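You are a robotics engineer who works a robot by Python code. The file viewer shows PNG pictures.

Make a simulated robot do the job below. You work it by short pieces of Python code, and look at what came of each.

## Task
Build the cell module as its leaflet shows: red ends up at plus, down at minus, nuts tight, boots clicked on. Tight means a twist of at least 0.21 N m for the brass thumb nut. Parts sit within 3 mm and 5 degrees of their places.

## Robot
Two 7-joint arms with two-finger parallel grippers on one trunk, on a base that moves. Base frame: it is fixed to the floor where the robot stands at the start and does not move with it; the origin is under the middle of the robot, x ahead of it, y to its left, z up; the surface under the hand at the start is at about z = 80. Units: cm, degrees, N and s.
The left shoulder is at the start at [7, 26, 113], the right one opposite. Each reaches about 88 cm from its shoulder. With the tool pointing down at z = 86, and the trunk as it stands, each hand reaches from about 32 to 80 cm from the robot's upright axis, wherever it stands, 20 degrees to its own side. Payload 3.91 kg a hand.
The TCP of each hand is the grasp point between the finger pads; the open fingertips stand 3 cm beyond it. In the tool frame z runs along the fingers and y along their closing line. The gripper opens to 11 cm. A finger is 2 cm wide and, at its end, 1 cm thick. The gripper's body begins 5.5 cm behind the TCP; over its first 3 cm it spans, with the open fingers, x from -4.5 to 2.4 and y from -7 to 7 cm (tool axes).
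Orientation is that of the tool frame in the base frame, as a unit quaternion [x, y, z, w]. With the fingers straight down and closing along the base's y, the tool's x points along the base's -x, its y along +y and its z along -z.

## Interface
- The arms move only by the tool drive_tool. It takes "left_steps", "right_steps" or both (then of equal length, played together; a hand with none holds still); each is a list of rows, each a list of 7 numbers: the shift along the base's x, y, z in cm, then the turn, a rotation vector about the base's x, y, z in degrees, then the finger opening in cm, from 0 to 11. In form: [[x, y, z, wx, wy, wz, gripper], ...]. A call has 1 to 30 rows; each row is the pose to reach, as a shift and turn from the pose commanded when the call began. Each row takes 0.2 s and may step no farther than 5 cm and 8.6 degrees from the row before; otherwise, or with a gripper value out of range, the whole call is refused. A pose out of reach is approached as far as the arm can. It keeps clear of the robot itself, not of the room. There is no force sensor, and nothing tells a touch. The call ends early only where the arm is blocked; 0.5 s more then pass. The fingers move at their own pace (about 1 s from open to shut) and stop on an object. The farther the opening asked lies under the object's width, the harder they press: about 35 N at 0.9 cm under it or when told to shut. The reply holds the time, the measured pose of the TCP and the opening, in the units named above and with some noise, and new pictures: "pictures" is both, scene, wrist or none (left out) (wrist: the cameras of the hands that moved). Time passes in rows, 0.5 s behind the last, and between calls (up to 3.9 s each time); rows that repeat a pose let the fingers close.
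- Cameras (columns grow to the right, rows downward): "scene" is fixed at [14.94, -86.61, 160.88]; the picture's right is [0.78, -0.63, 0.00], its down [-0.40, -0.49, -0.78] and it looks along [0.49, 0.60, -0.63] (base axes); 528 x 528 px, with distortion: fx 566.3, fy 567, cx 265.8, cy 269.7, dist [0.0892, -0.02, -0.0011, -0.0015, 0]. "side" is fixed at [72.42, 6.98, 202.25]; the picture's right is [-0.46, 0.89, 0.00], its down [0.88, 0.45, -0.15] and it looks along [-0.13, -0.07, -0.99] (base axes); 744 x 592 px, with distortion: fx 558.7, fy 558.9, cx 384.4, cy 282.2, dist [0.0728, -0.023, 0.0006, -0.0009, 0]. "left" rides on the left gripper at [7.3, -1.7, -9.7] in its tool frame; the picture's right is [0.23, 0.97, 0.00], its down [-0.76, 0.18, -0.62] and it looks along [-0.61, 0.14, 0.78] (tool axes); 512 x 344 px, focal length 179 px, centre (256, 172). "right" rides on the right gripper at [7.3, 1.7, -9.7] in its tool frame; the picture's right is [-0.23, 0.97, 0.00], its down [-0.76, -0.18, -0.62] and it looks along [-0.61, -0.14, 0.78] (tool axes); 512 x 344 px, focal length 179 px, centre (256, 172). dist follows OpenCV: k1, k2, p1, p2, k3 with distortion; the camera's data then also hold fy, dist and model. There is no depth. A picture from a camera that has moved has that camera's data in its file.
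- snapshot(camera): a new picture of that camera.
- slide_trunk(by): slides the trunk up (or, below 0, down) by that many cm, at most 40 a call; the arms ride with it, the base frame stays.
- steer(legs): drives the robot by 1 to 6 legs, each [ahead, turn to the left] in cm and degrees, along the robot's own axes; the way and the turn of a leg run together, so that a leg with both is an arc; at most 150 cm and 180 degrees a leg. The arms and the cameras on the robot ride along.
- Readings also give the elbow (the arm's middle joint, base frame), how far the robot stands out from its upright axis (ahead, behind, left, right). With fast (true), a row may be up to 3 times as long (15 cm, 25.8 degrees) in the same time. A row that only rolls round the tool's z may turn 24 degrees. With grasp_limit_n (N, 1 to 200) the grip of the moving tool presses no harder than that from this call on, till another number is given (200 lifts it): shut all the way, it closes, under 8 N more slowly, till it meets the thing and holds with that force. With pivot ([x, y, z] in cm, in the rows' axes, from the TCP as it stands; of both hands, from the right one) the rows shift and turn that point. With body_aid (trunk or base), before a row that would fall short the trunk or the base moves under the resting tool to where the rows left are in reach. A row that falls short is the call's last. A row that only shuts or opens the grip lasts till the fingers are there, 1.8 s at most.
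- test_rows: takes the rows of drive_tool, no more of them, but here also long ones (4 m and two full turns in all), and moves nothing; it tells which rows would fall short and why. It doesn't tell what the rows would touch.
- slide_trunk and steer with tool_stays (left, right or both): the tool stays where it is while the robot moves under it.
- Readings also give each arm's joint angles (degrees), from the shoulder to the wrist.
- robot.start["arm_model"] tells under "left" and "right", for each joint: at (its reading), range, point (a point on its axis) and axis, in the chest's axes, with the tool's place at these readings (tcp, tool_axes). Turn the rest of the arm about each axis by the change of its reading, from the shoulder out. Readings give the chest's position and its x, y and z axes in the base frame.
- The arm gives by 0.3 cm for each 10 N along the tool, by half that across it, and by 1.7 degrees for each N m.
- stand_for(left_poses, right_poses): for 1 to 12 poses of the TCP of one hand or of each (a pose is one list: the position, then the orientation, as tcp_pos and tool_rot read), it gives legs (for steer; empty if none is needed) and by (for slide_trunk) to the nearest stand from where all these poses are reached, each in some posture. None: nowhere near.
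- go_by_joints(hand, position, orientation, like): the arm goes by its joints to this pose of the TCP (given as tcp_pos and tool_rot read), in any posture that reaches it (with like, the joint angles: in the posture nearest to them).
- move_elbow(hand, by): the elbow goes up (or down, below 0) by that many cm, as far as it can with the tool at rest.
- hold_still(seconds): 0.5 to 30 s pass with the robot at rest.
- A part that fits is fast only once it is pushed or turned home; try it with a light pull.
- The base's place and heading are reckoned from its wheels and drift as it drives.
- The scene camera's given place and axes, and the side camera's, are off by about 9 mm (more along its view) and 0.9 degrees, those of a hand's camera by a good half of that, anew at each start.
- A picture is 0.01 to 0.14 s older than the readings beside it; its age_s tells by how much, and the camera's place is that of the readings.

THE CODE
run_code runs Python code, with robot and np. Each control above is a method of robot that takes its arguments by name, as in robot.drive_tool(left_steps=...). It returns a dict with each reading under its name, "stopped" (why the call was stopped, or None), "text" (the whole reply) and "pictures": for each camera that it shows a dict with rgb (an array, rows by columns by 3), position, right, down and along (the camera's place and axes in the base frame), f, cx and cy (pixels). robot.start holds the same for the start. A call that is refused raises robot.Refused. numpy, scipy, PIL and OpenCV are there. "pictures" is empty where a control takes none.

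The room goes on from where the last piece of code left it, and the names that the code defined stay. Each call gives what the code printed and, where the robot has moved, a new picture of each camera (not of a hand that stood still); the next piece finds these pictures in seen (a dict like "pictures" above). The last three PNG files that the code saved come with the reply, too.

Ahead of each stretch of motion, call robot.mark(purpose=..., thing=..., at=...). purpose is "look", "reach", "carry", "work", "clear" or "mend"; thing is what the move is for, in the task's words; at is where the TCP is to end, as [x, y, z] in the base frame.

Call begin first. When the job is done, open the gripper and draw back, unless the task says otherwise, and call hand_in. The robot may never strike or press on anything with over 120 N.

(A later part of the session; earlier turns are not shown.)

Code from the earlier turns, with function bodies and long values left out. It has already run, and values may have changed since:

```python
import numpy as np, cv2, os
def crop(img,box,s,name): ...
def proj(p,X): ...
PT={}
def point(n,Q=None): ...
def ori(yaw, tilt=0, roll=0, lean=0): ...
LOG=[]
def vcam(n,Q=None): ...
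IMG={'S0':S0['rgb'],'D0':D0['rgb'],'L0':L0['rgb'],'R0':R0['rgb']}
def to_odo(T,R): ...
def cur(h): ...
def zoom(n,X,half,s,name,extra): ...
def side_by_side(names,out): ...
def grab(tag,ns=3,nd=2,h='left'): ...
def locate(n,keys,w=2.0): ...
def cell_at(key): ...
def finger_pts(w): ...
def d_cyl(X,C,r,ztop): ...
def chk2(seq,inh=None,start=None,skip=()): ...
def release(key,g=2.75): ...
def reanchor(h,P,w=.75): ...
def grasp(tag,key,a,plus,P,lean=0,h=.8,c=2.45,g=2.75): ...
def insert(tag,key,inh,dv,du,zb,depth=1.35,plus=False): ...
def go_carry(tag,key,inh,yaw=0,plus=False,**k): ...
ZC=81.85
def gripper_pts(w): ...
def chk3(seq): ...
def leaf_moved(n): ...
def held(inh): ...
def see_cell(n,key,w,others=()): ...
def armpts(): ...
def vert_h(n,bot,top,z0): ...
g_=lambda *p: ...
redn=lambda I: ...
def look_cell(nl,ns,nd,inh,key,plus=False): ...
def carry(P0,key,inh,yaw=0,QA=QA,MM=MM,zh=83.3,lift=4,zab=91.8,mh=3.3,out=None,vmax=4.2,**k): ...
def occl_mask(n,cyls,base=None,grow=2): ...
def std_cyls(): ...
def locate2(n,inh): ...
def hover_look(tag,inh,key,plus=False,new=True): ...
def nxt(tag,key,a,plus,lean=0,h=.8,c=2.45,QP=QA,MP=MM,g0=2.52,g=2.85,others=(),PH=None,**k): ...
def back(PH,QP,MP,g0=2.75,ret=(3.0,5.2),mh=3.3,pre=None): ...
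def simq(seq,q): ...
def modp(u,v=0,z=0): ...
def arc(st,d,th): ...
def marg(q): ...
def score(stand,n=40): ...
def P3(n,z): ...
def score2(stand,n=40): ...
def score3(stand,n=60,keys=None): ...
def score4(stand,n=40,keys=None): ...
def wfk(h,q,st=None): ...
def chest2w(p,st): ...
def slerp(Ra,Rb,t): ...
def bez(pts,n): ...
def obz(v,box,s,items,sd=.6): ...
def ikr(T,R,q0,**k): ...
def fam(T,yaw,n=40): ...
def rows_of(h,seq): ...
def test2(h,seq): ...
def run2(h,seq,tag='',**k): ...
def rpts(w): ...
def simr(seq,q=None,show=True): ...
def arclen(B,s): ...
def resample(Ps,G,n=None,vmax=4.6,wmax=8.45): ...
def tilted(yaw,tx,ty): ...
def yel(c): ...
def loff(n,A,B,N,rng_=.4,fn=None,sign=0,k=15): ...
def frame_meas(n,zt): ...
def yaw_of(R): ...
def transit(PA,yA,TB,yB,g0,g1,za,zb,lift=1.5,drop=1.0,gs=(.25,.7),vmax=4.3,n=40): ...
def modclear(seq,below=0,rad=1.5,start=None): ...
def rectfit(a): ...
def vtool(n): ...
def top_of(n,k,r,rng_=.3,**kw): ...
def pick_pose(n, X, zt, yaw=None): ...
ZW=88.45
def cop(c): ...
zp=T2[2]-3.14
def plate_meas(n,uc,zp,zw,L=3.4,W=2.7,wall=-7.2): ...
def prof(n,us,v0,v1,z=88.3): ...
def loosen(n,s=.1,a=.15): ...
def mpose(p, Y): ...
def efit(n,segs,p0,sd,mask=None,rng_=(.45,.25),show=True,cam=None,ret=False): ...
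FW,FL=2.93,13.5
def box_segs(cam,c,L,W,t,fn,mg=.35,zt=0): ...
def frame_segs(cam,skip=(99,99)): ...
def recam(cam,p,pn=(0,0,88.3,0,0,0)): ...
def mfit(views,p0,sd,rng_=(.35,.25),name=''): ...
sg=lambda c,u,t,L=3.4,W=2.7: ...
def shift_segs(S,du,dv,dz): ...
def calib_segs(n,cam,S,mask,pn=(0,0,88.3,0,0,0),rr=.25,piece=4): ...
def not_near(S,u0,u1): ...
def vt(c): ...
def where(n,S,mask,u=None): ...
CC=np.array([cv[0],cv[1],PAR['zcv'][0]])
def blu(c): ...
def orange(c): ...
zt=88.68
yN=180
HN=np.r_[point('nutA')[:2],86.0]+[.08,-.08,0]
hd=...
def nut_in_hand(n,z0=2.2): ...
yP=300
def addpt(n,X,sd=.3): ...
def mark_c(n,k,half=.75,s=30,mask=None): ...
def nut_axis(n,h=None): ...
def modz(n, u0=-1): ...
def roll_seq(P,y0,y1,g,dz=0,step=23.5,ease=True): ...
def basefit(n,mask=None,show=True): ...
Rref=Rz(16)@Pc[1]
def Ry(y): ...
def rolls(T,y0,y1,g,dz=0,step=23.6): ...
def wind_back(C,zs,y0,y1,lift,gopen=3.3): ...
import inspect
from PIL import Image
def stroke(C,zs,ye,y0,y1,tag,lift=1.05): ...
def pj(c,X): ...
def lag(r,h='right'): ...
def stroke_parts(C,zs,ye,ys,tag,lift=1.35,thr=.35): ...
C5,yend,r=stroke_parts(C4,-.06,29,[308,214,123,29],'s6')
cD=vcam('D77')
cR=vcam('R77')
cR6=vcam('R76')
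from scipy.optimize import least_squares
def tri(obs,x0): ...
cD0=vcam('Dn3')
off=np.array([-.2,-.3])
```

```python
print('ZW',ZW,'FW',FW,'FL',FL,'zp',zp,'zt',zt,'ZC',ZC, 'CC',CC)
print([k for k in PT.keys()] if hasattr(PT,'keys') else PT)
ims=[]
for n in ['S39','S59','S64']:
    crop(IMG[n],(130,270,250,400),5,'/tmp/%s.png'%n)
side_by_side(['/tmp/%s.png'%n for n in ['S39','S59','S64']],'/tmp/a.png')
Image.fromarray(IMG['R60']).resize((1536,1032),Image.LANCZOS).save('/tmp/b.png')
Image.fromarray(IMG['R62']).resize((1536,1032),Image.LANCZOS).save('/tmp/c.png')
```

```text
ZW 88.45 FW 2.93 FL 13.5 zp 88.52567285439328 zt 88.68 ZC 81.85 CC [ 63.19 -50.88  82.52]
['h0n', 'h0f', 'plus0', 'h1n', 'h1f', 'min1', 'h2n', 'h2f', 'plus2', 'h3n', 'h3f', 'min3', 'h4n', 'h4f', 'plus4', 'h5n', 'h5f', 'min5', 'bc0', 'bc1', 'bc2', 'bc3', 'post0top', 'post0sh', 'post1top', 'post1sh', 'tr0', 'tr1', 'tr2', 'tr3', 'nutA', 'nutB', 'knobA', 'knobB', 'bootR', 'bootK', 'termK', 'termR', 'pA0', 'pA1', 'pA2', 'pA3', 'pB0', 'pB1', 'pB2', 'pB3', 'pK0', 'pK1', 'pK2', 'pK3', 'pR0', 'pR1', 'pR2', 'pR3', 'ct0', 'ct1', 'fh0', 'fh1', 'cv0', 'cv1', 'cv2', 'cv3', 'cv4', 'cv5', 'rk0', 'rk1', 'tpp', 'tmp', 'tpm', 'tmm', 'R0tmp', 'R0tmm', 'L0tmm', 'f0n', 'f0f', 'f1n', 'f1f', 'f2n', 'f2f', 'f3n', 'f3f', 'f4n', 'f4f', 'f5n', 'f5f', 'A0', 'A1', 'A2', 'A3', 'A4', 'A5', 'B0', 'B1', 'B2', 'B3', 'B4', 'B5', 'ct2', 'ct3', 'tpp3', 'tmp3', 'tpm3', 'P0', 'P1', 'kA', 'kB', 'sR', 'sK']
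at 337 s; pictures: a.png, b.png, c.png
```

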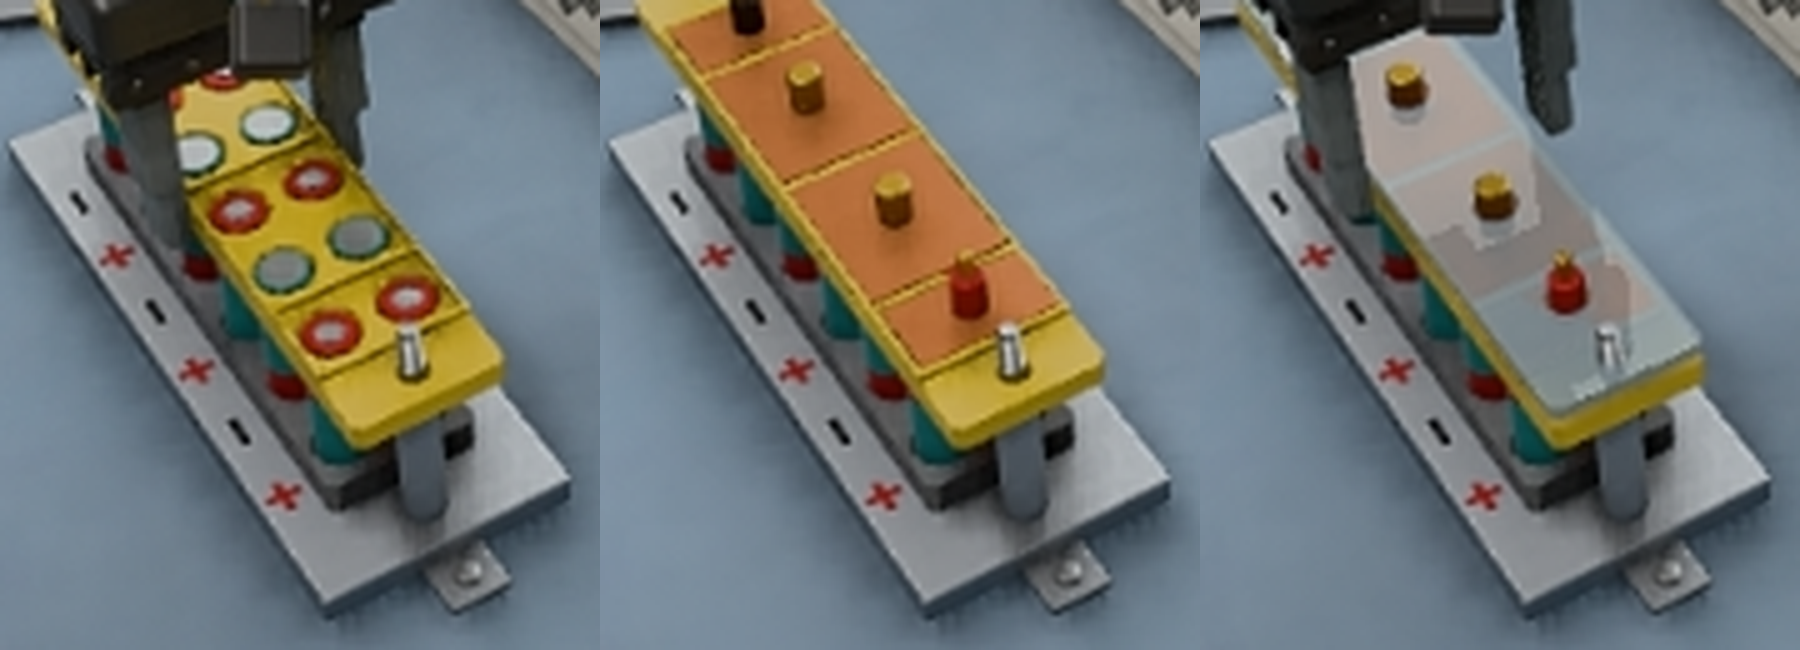

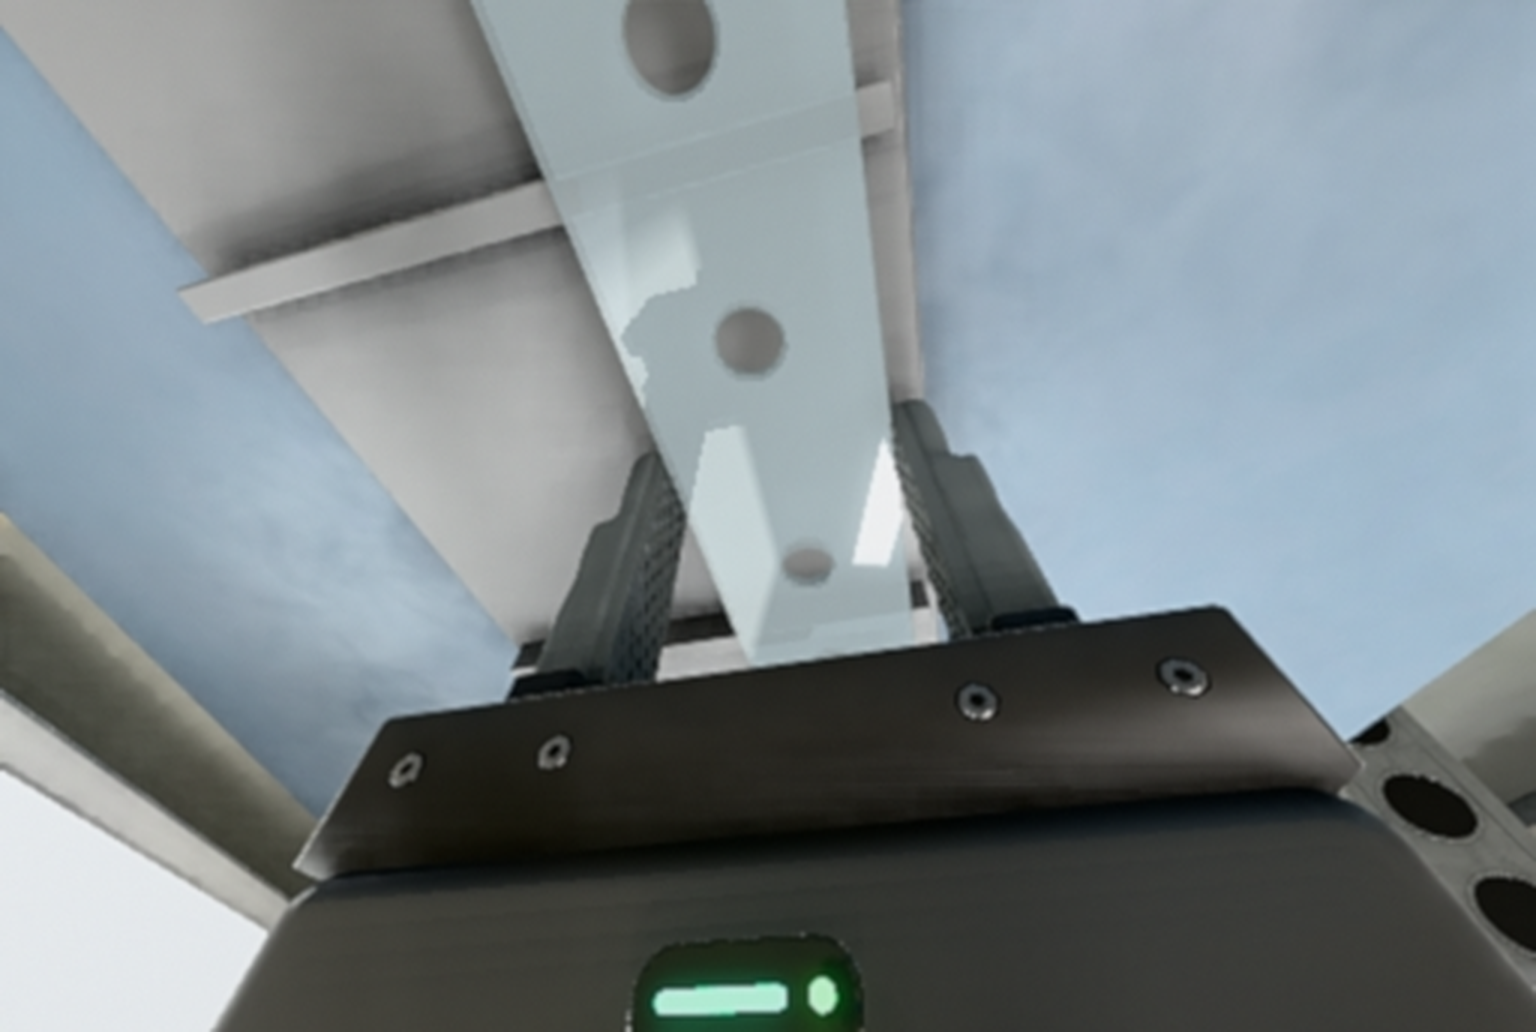

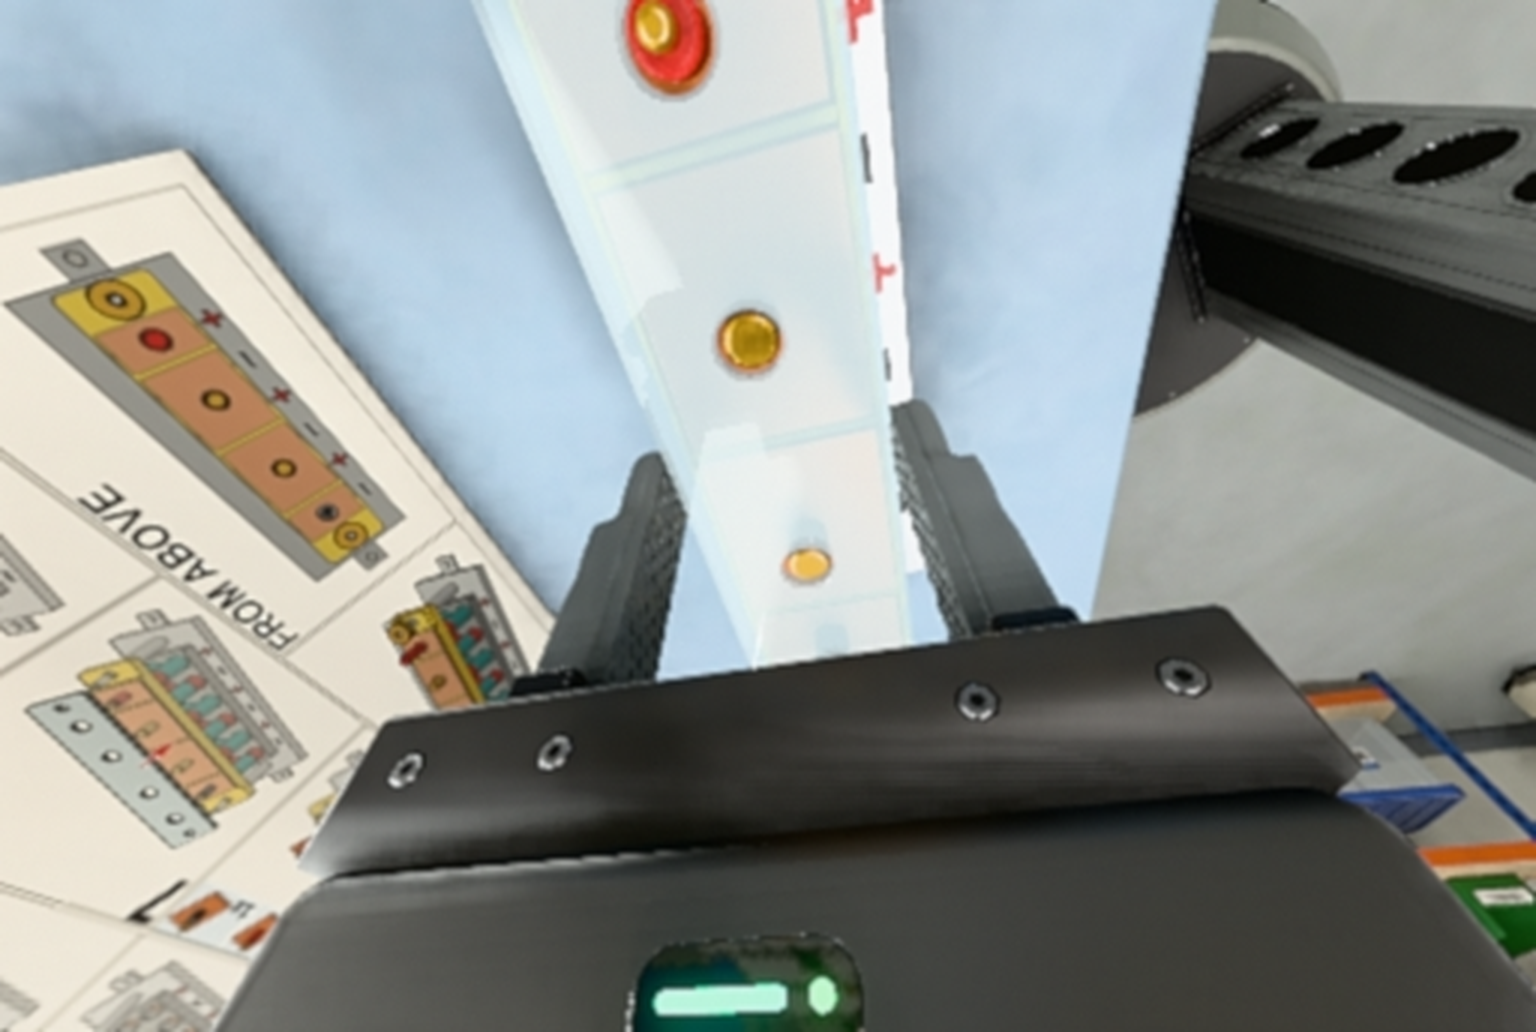

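```python
robot.mark(purpose='mend',thing='first brass thumb nut (back it off so the cover lies flat)',at=[float(x) for x in to_odo(C5,Ry(123))[0]])
seq=rolls(C5+[0,0,.06],29,165,0,dz=.06); print(test2('right',seq))
r=run2('right',seq,'back off 1',grasp_limit_n=30)
grab('78',2,2,'right')
crop(IMG['D77'],(265,170,410,290),6,'/tmp/1.png'); crop(IMG['D78'],(265,170,410,290),6,'/tmp/2.png'); side_by_side(['/tmp/1.png','/tmp/2.png'],'/tmp/a.png')
Image.fromarray(IMG['R78']).resize((1536,1032),Image.LANCZOS).save('/tmp/b.png')
```

```text
every row is in reach
back off 1 t 338.7 n 6 err [-0.18  0.08  0.06] [ 0.14  0.21 -0.25] grip 2.63 q [14, 88, -38, 128, -73, -16, -21] chest z 129.35
at 339 s; pictures: scene, right, side, a.png, b.png
```

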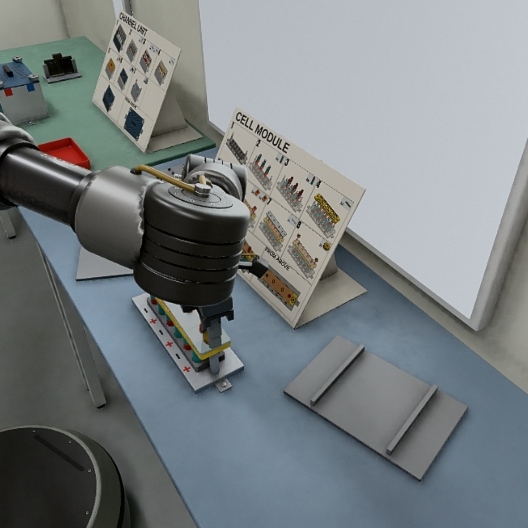

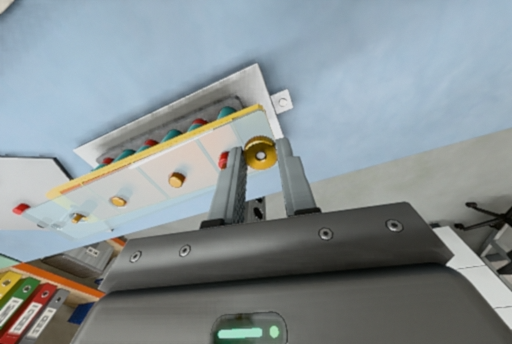

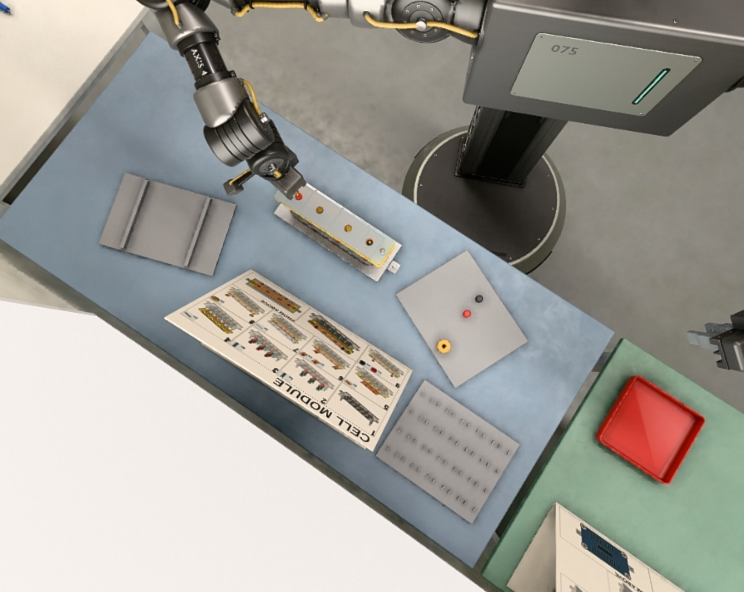

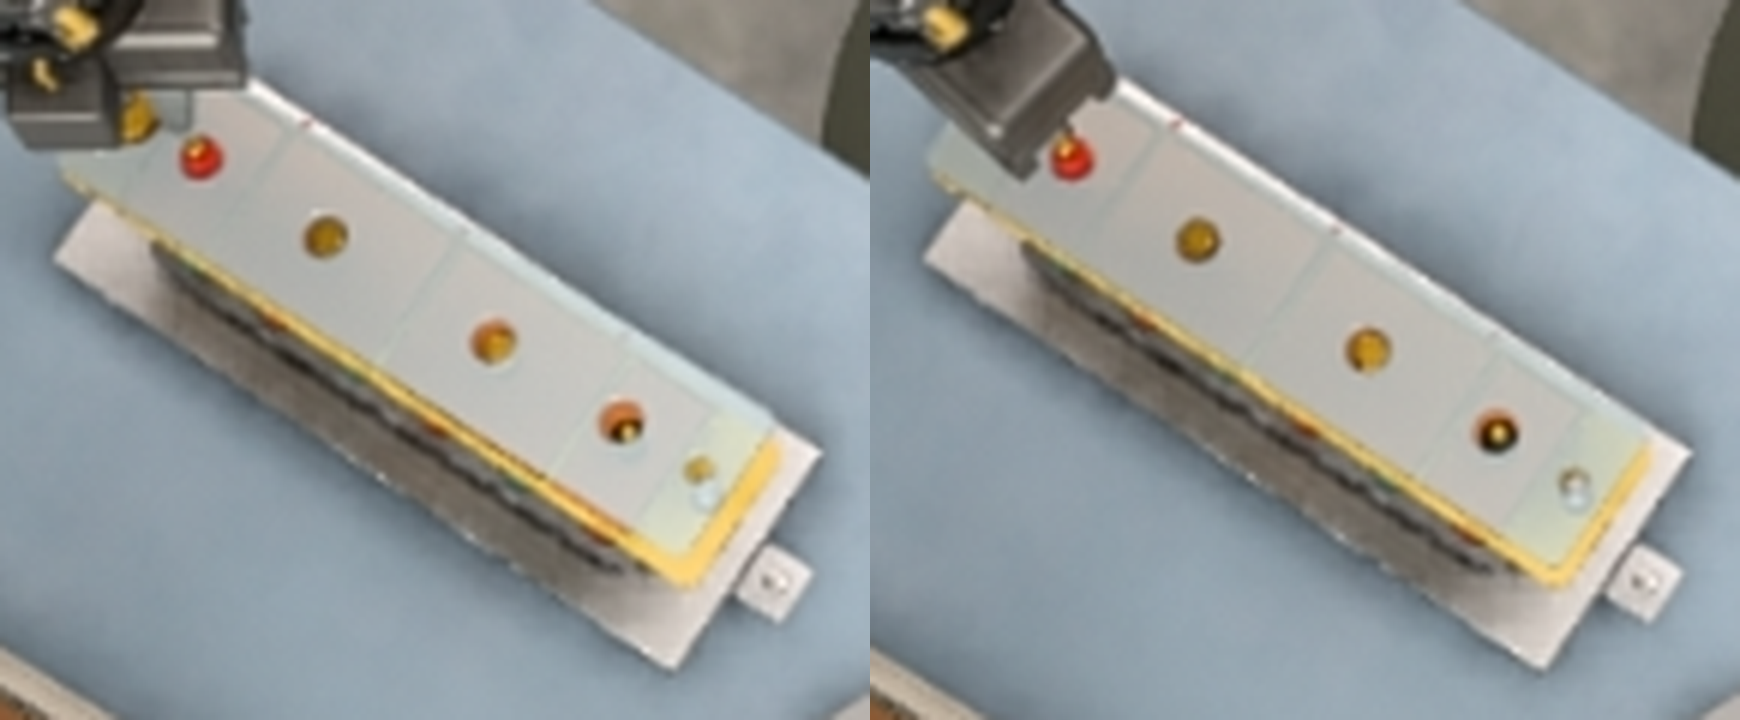

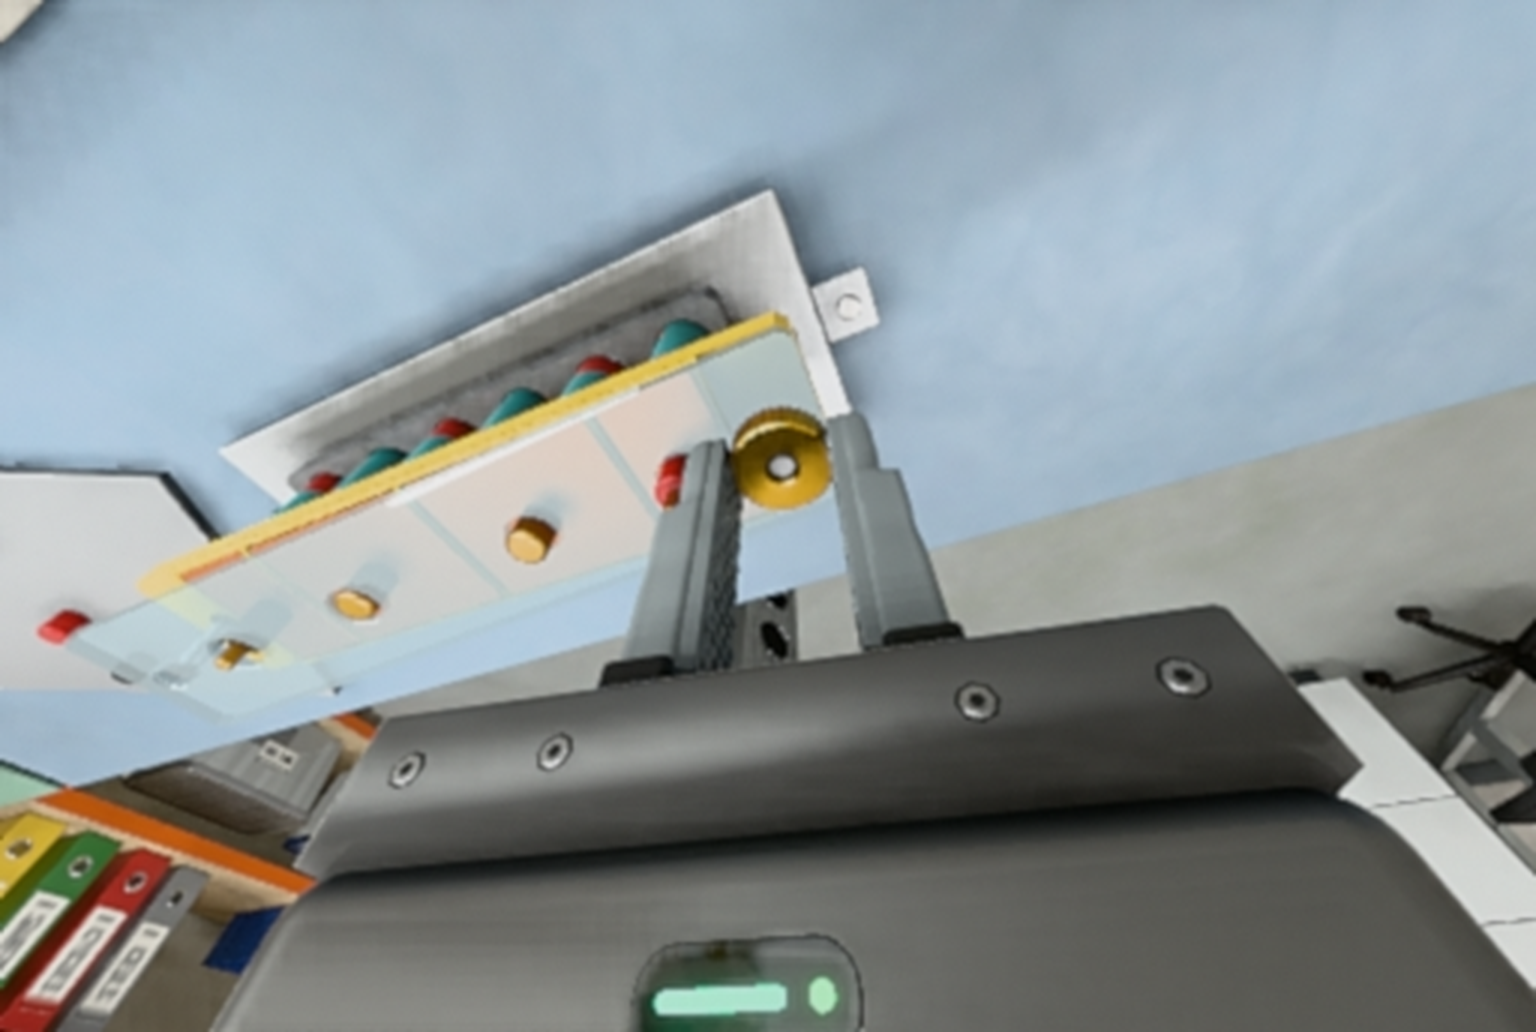

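```python
seq=rolls(C5+[0,0,.12],165,308,0,dz=.05); print(test2('right',seq))
r=run2('right',seq,'back off 2')
grab('79',3,2,'right')
crop(IMG['Dn3'],(265,170,410,290),6,'/tmp/1.png'); crop(IMG['D79'],(265,170,410,290),6,'/tmp/2.png'); side_by_side(['/tmp/1.png','/tmp/2.png'],'/tmp/a.png')
Image.fromarray(IMG['R79']).resize((1536,1032),Image.LANCZOS).save('/tmp/b.png')
crop(IMG['Sn3'],(120,280,260,400),6,'/tmp/1.png'); crop(IMG['S79'],(120,280,260,400),6,'/tmp/2.png'); side_by_side(['/tmp/1.png','/tmp/2.png'],'/tmp/c.png')
```

```text
every row is in reach
back off 2 t 340.6 n 7 err [-0.1  -0.04 -0.04] [-0.05 -0.1  -0.06] grip 2.61 q [14, 88, -37, 129, -73, -16, -164] chest z 129.35
at 341 s; pictures: scene, right, side, a.png, b.png, c.png
```

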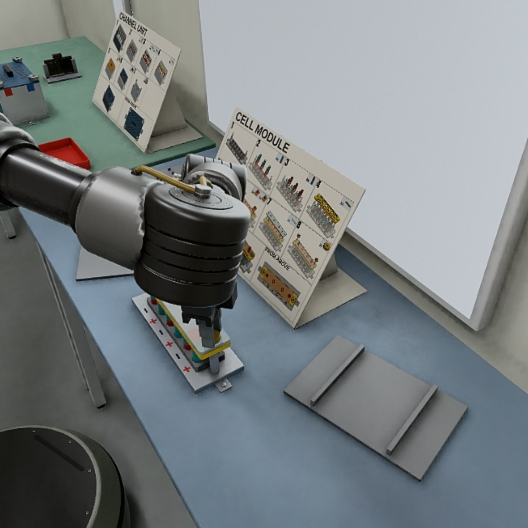

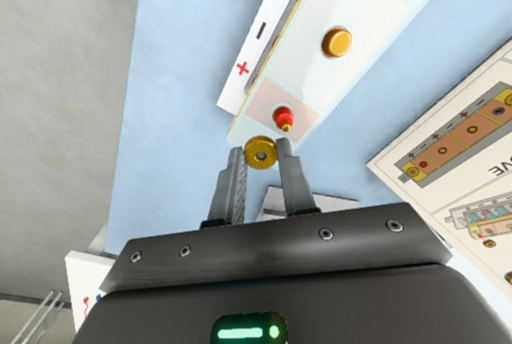

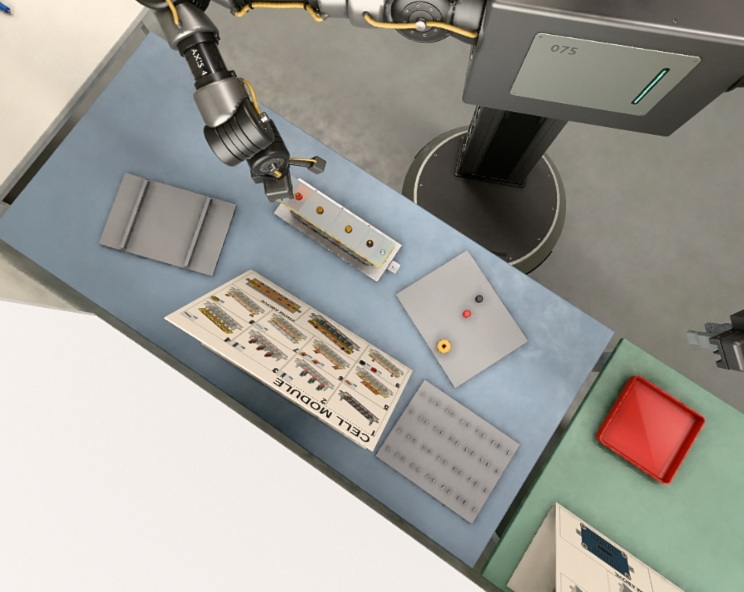

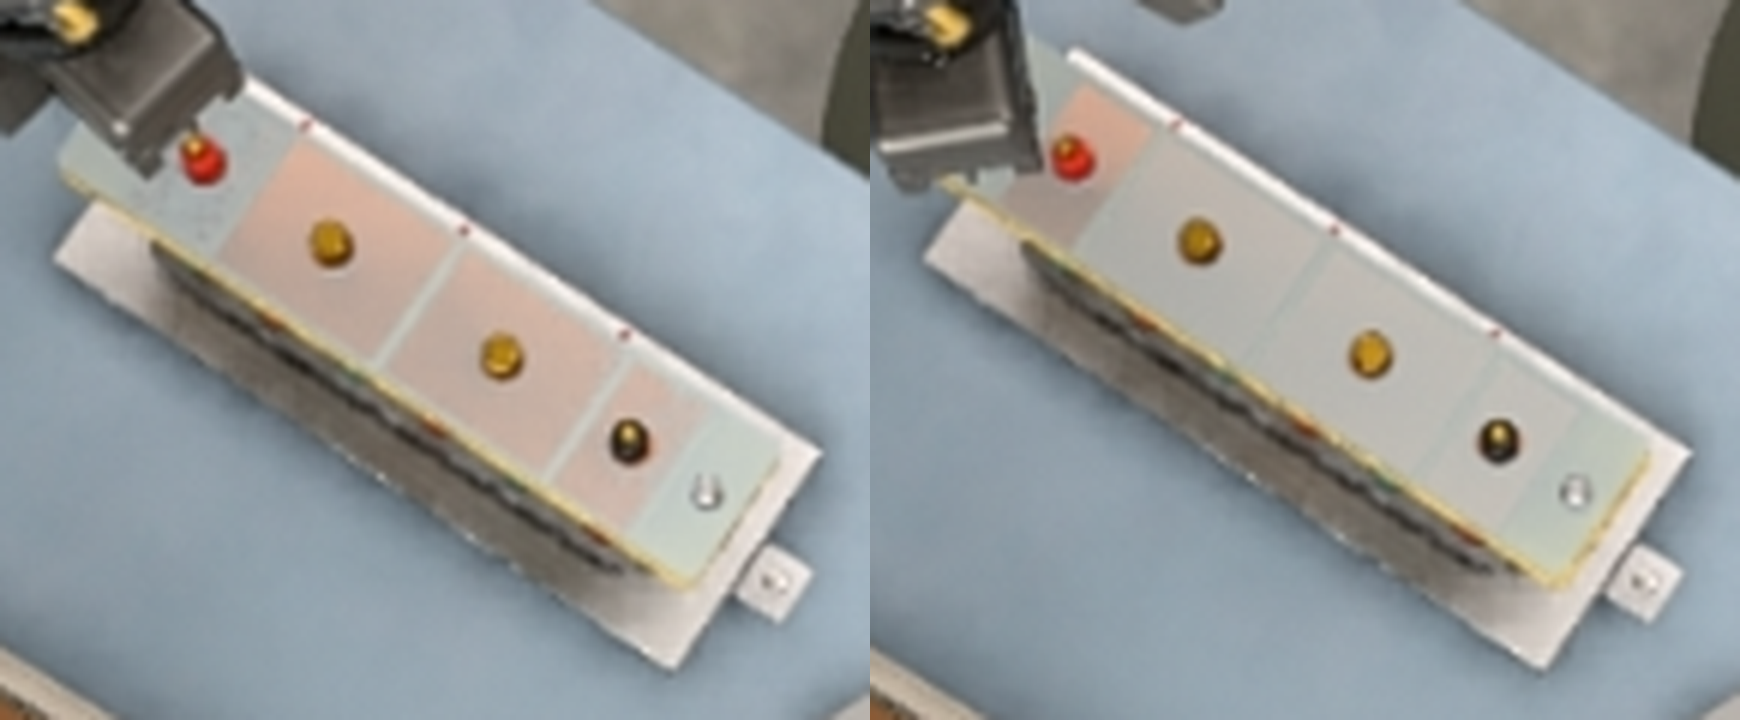

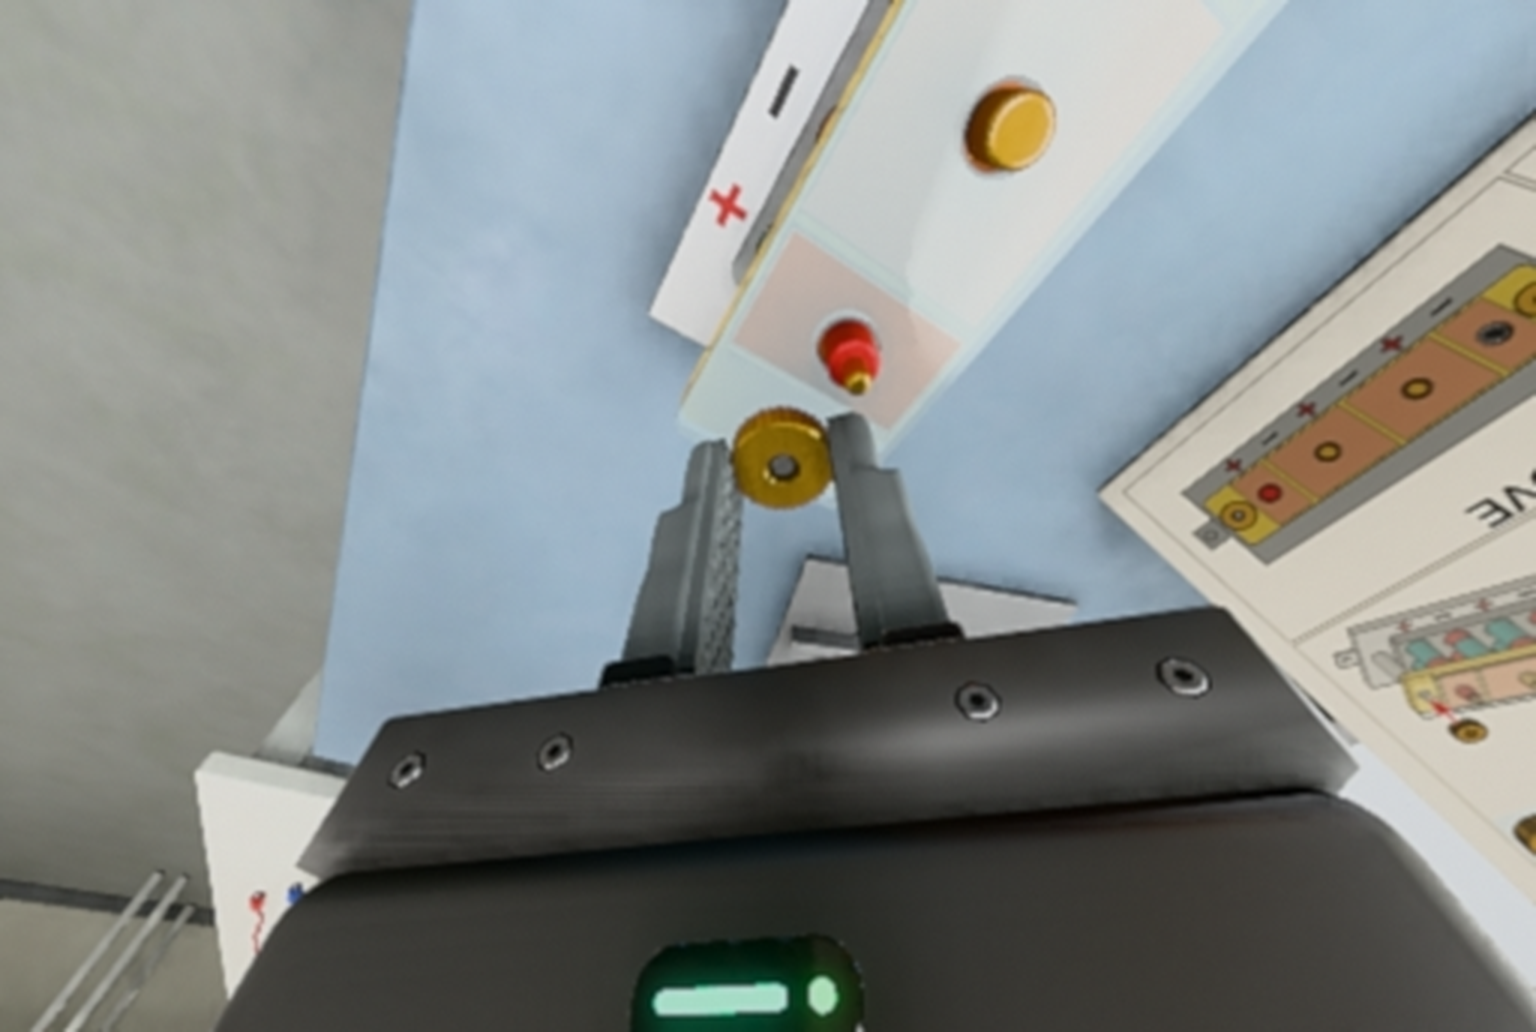

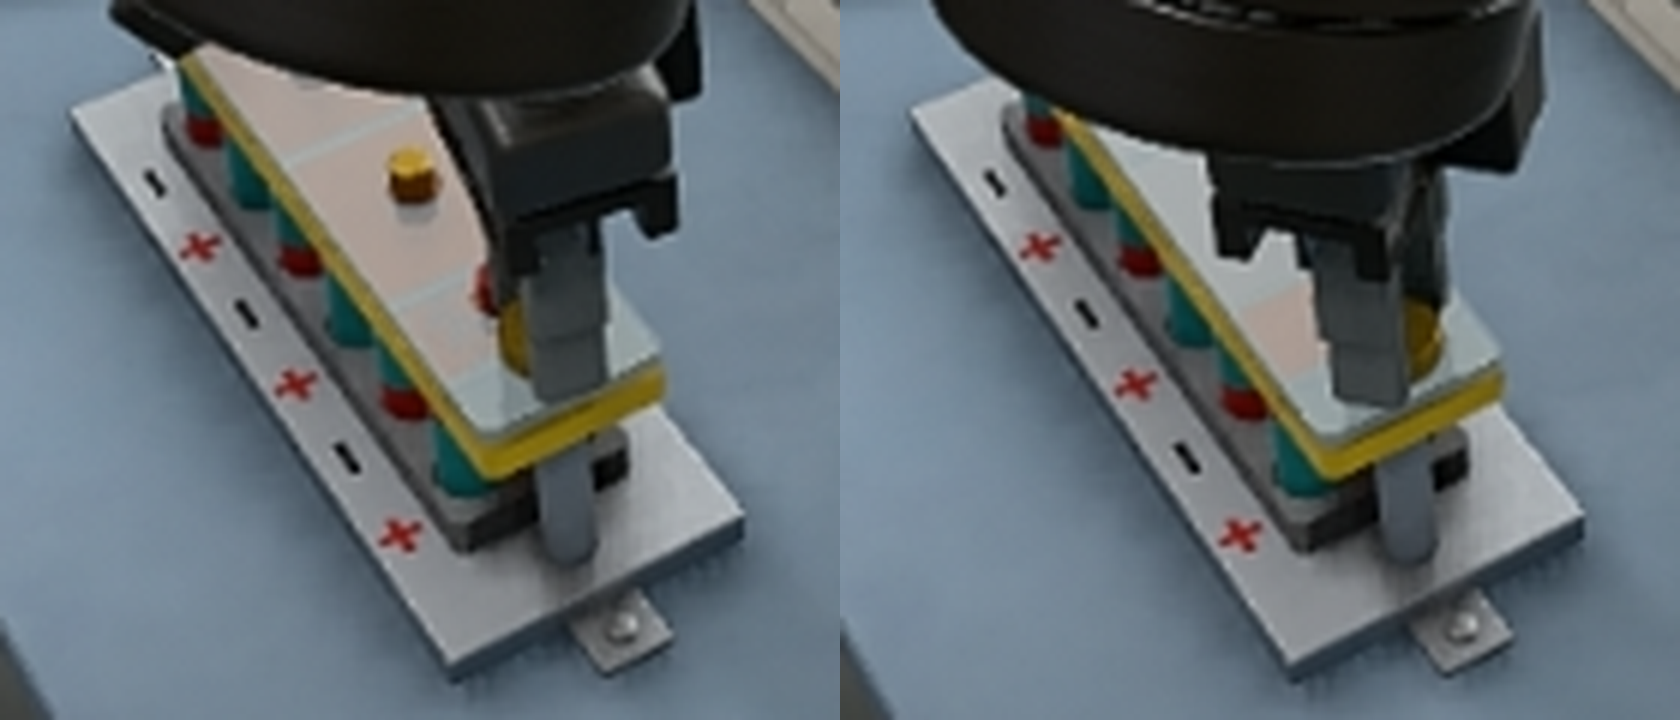

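```python
cS=vcam('S79')
def prof(n,cam,u0,u1,v=-3.0,zs=np.arange(87.0,89.8,.05)):
    from scipy.ndimage import map_coordinates
    us=np.linspace(u0,u1,25); out=[]
    for z in zs:
        p=proj(cam,np.array([modp(u,v,z) for u in us]))
        out.append([map_coordinates(IMG[n][...,k].astype(float),[p[:,1],p[:,0]],order=1).mean() for k in range(3)])
    return zs,np.array(out)
def edge(n,u0,u1):
    zs,o=prof(n,cS,u0,u1); y=(o[:,0]+o[:,1])/2-o[:,2]; i=np.argmax(y); h=(y[i]+y[-1])/2
    j=i+np.argmax(y[i:]<h); return round(float(np.interp(h,[y[j],y[j-1]],[zs[j],zs[j-1]])),2)
for u0,u1 in [(-12.8,-11),(-10,-7),(-6,-3),(-2,1),(2,4),(4,6)]:
    print(u0,u1,[edge(n,u0,u1) for n in ['Sn3','S77','S78','S79']])
crop(IMG['Dn3'],(355,225,405,280),15,'/tmp/1.png'); crop(IMG['D79'],(355,225,405,280),15,'/tmp/2.png'); side_by_side(['/tmp/1.png','/tmp/2.png'],'/tmp/a.png')
```

```text
-12.8 -11 [88.7, 88.57, 88.6, 88.52]
-10 -7 [88.77, 88.95, 88.86, 88.65]
-6 -3 [88.75, 89.14, 89.0, 88.7]
-2 1 [88.8, 87.96, 89.17, 88.79]
2 4 [88.73, 88.96, 88.61, 88.41]
4 6 [88.82, 88.05, 87.67, 87.46]
at 341 s; pictures: a.png
```

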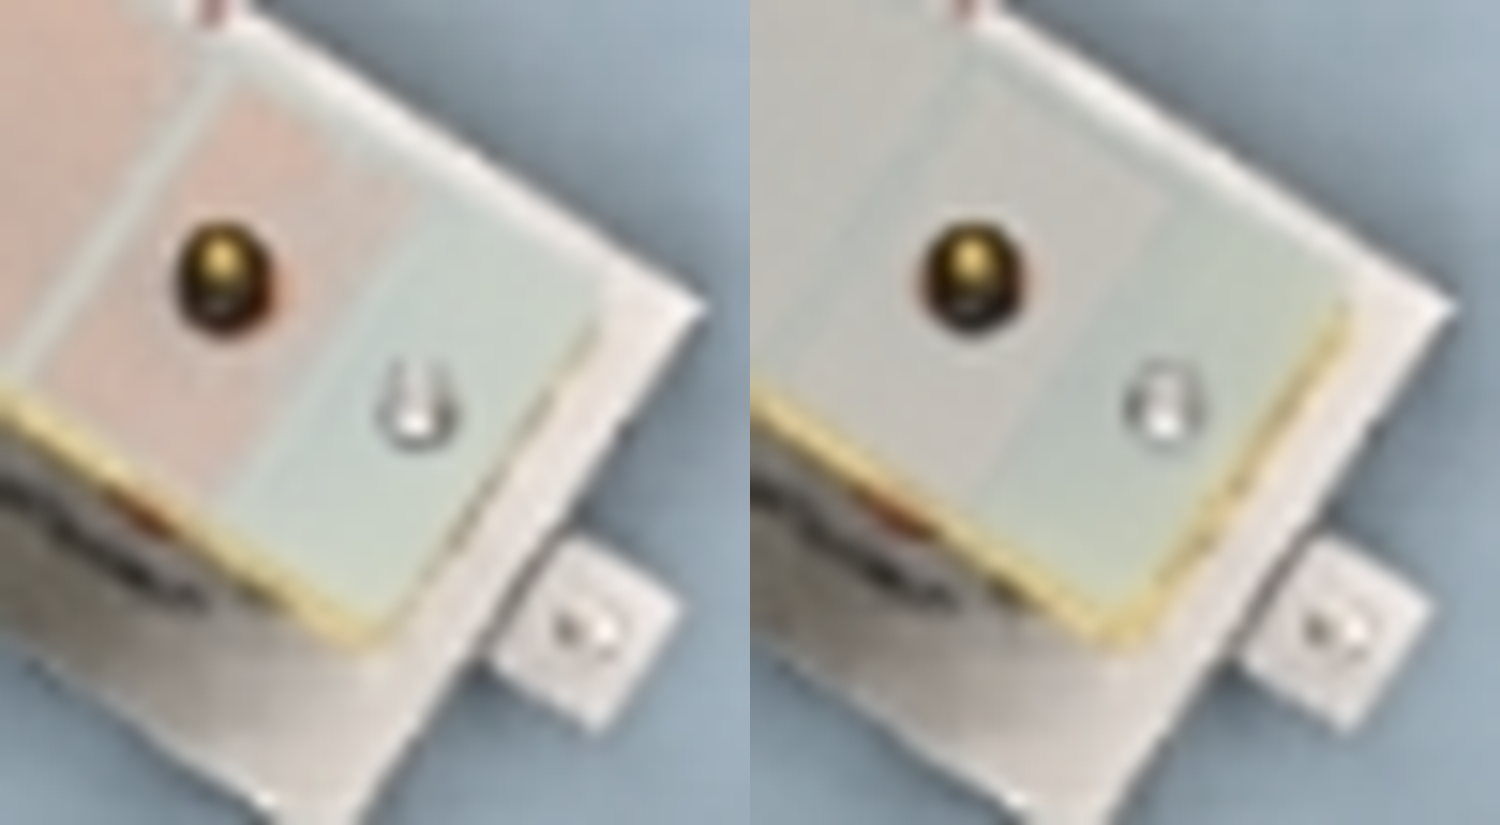

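```python
print(HN,yN,yP,hd, point('nutB'),point('nutA'))
print([ (l[0] if isinstance(l,tuple) else l) for l in LOG[-30:]] if isinstance(LOG,list) else type(LOG))
print(np.round(Rref,4), np.round(ori(0),4))
```

```text
[60.92 11.52 86.  ] 180 300 12.371510300432735 [63.08 16.25 82.2 ] [60.83 11.61 82.2 ]
['lower R', 'set R', 'open R', 'to cover', 'grip cover', 'carry cover', 'cover onto posts', 'seat cover', 'open cover', 'to nut A', 'grip nut A', 'carry nut A', 'nut on post', 'nut to thread', 'stroke 1', 'open nut', 'wind back', 'stroke 2', 's3 back', 's3 turn', 's4 back', 's4 turn', 's5 back', 's5 turn', 's6 back', 's6 to 214', 's6 to 123', 's6 to 29', 'back off 1', 'back off 2']
[[-1. -0.  0.]
 [-0.  1.  0.]
 [ 0.  0. -1.]] [[-1.  0.  0.]
 [ 0.  1.  0.]
 [ 0.  0. -1.]]
at 341 s; pictures: none, as the robot has not moved
```

```python
P0_=cur('right'); HNB=np.array([63.2,16.15,86.0]); yNB=345
opn=[(P0_[0],P0_[1],3.3)]
sq=transit(P0_,308,HNB,yNB,3.3,3.8,96.5,93.5,lift=1.6,drop=1.0)
seq=opn+sq
print(len(seq)); modclear(seq); Q=simr(seq); print(test2('right',seq))
for T,R,g in seq: print(np.round(T,1),round(yaw_of(R)%360),round(g,1))
```

```text
16
clear [0.  0.  1.3 2.4 4.2 4.  3.7 3.4 3.  3.  5.1 8.6 7.4 5.6 3.4 2.2]
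q end [  78.   11. -104.   77.  -71.   -8. -172.] min [  14.   11. -104.   77.  -84.  -16. -172.] max [  80.   89.  -35.  134.  -71.   -8. -143.] err 0.00 hand-leaf 7.9 arm-leaf 16.7 wb 30.0
every row is in reach
[ 49.8 -28.6  92.8] 308 3.3
[ 49.8 -28.6  94.2] 308 3.3
[ 50.4 -26.6  95.4] 308 3.3
[ 51.5 -23.1  95.7] 311 3.3
[ 52.7 -19.1  95.6] 315 3.3
[ 53.9 -15.1  95.4] 319 3.3
[ 55.  -11.1  95.2] 322 3.4
[56.2 -7.1 94.8] 326 3.5
[57.4 -3.2 94.4] 329 3.6
[58.6  0.8 93.9] 333 3.7
[59.8  4.8 93.3] 336 3.8
[61.   8.7 92.5] 340 3.8
[62.1 12.5 91.3] 343 3.8
[62.9 15.3 89.4] 345 3.8
[63.2 16.1 87.2] 345 3.8
[63.2 16.2 86. ] 345 3.8
at 341 s; pictures: scene, side
```

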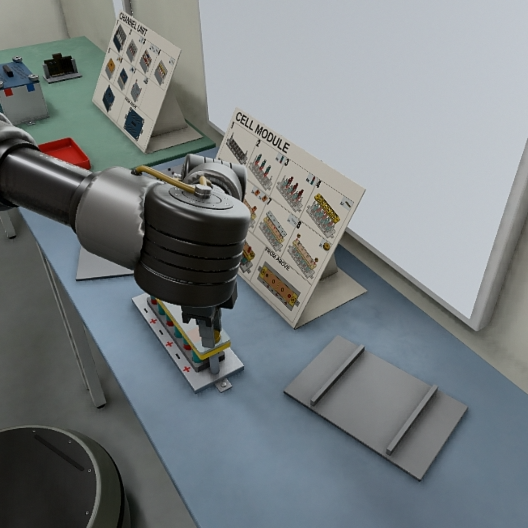

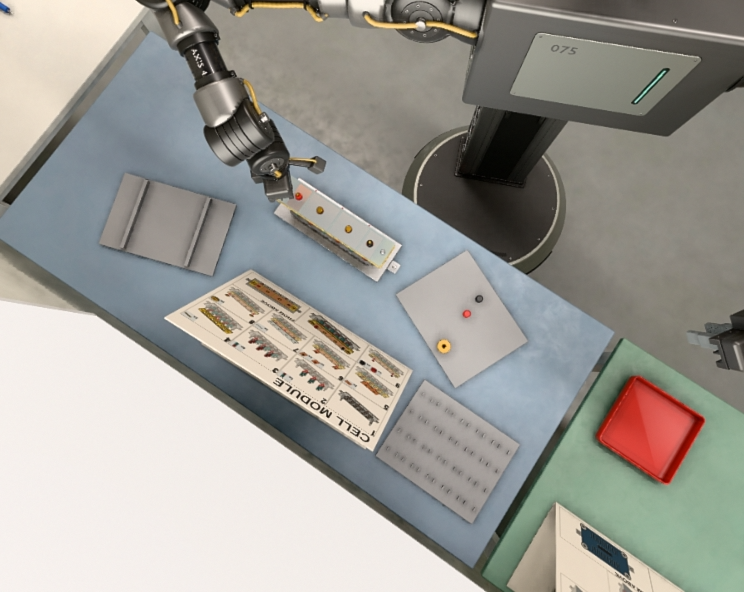

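```python
yNB=330
sq=transit(P0_,308,HNB,yNB,3.3,3.8,96.8,93.5,lift=2.0,drop=1.0)
print(test2('right',opn+sq))
robot.mark(purpose='reach',thing='second brass thumb nut',at=[float(x) for x in to_odo(np.array([63.2,16.15,84.4]),Ry(yNB))[0]])
r=run2('right',opn+sq,'to nut B')
grab('80',3,2,'right')
Image.fromarray(IMG['R80']).resize((1536,1032),Image.LANCZOS).save('/tmp/a.png')
crop(IMG['S80'],(110,260,260,400),6,'/tmp/1.png'); crop(IMG['D80'],(265,160,410,300),6,'/tmp/2.png'); side_by_side(['/tmp/1.png','/tmp/2.png'],'/tmp/b.png')
```

```text
every row is in reach
to nut B t 345.2 n 16 err [-0.11  0.08  0.21] [ 0.28  0.16 -0.12] grip 3.81 q [82, 10, -112, 80, -65, -4, -153] chest z 129.39
at 345 s; pictures: scene, right, side, a.png, b.png
```

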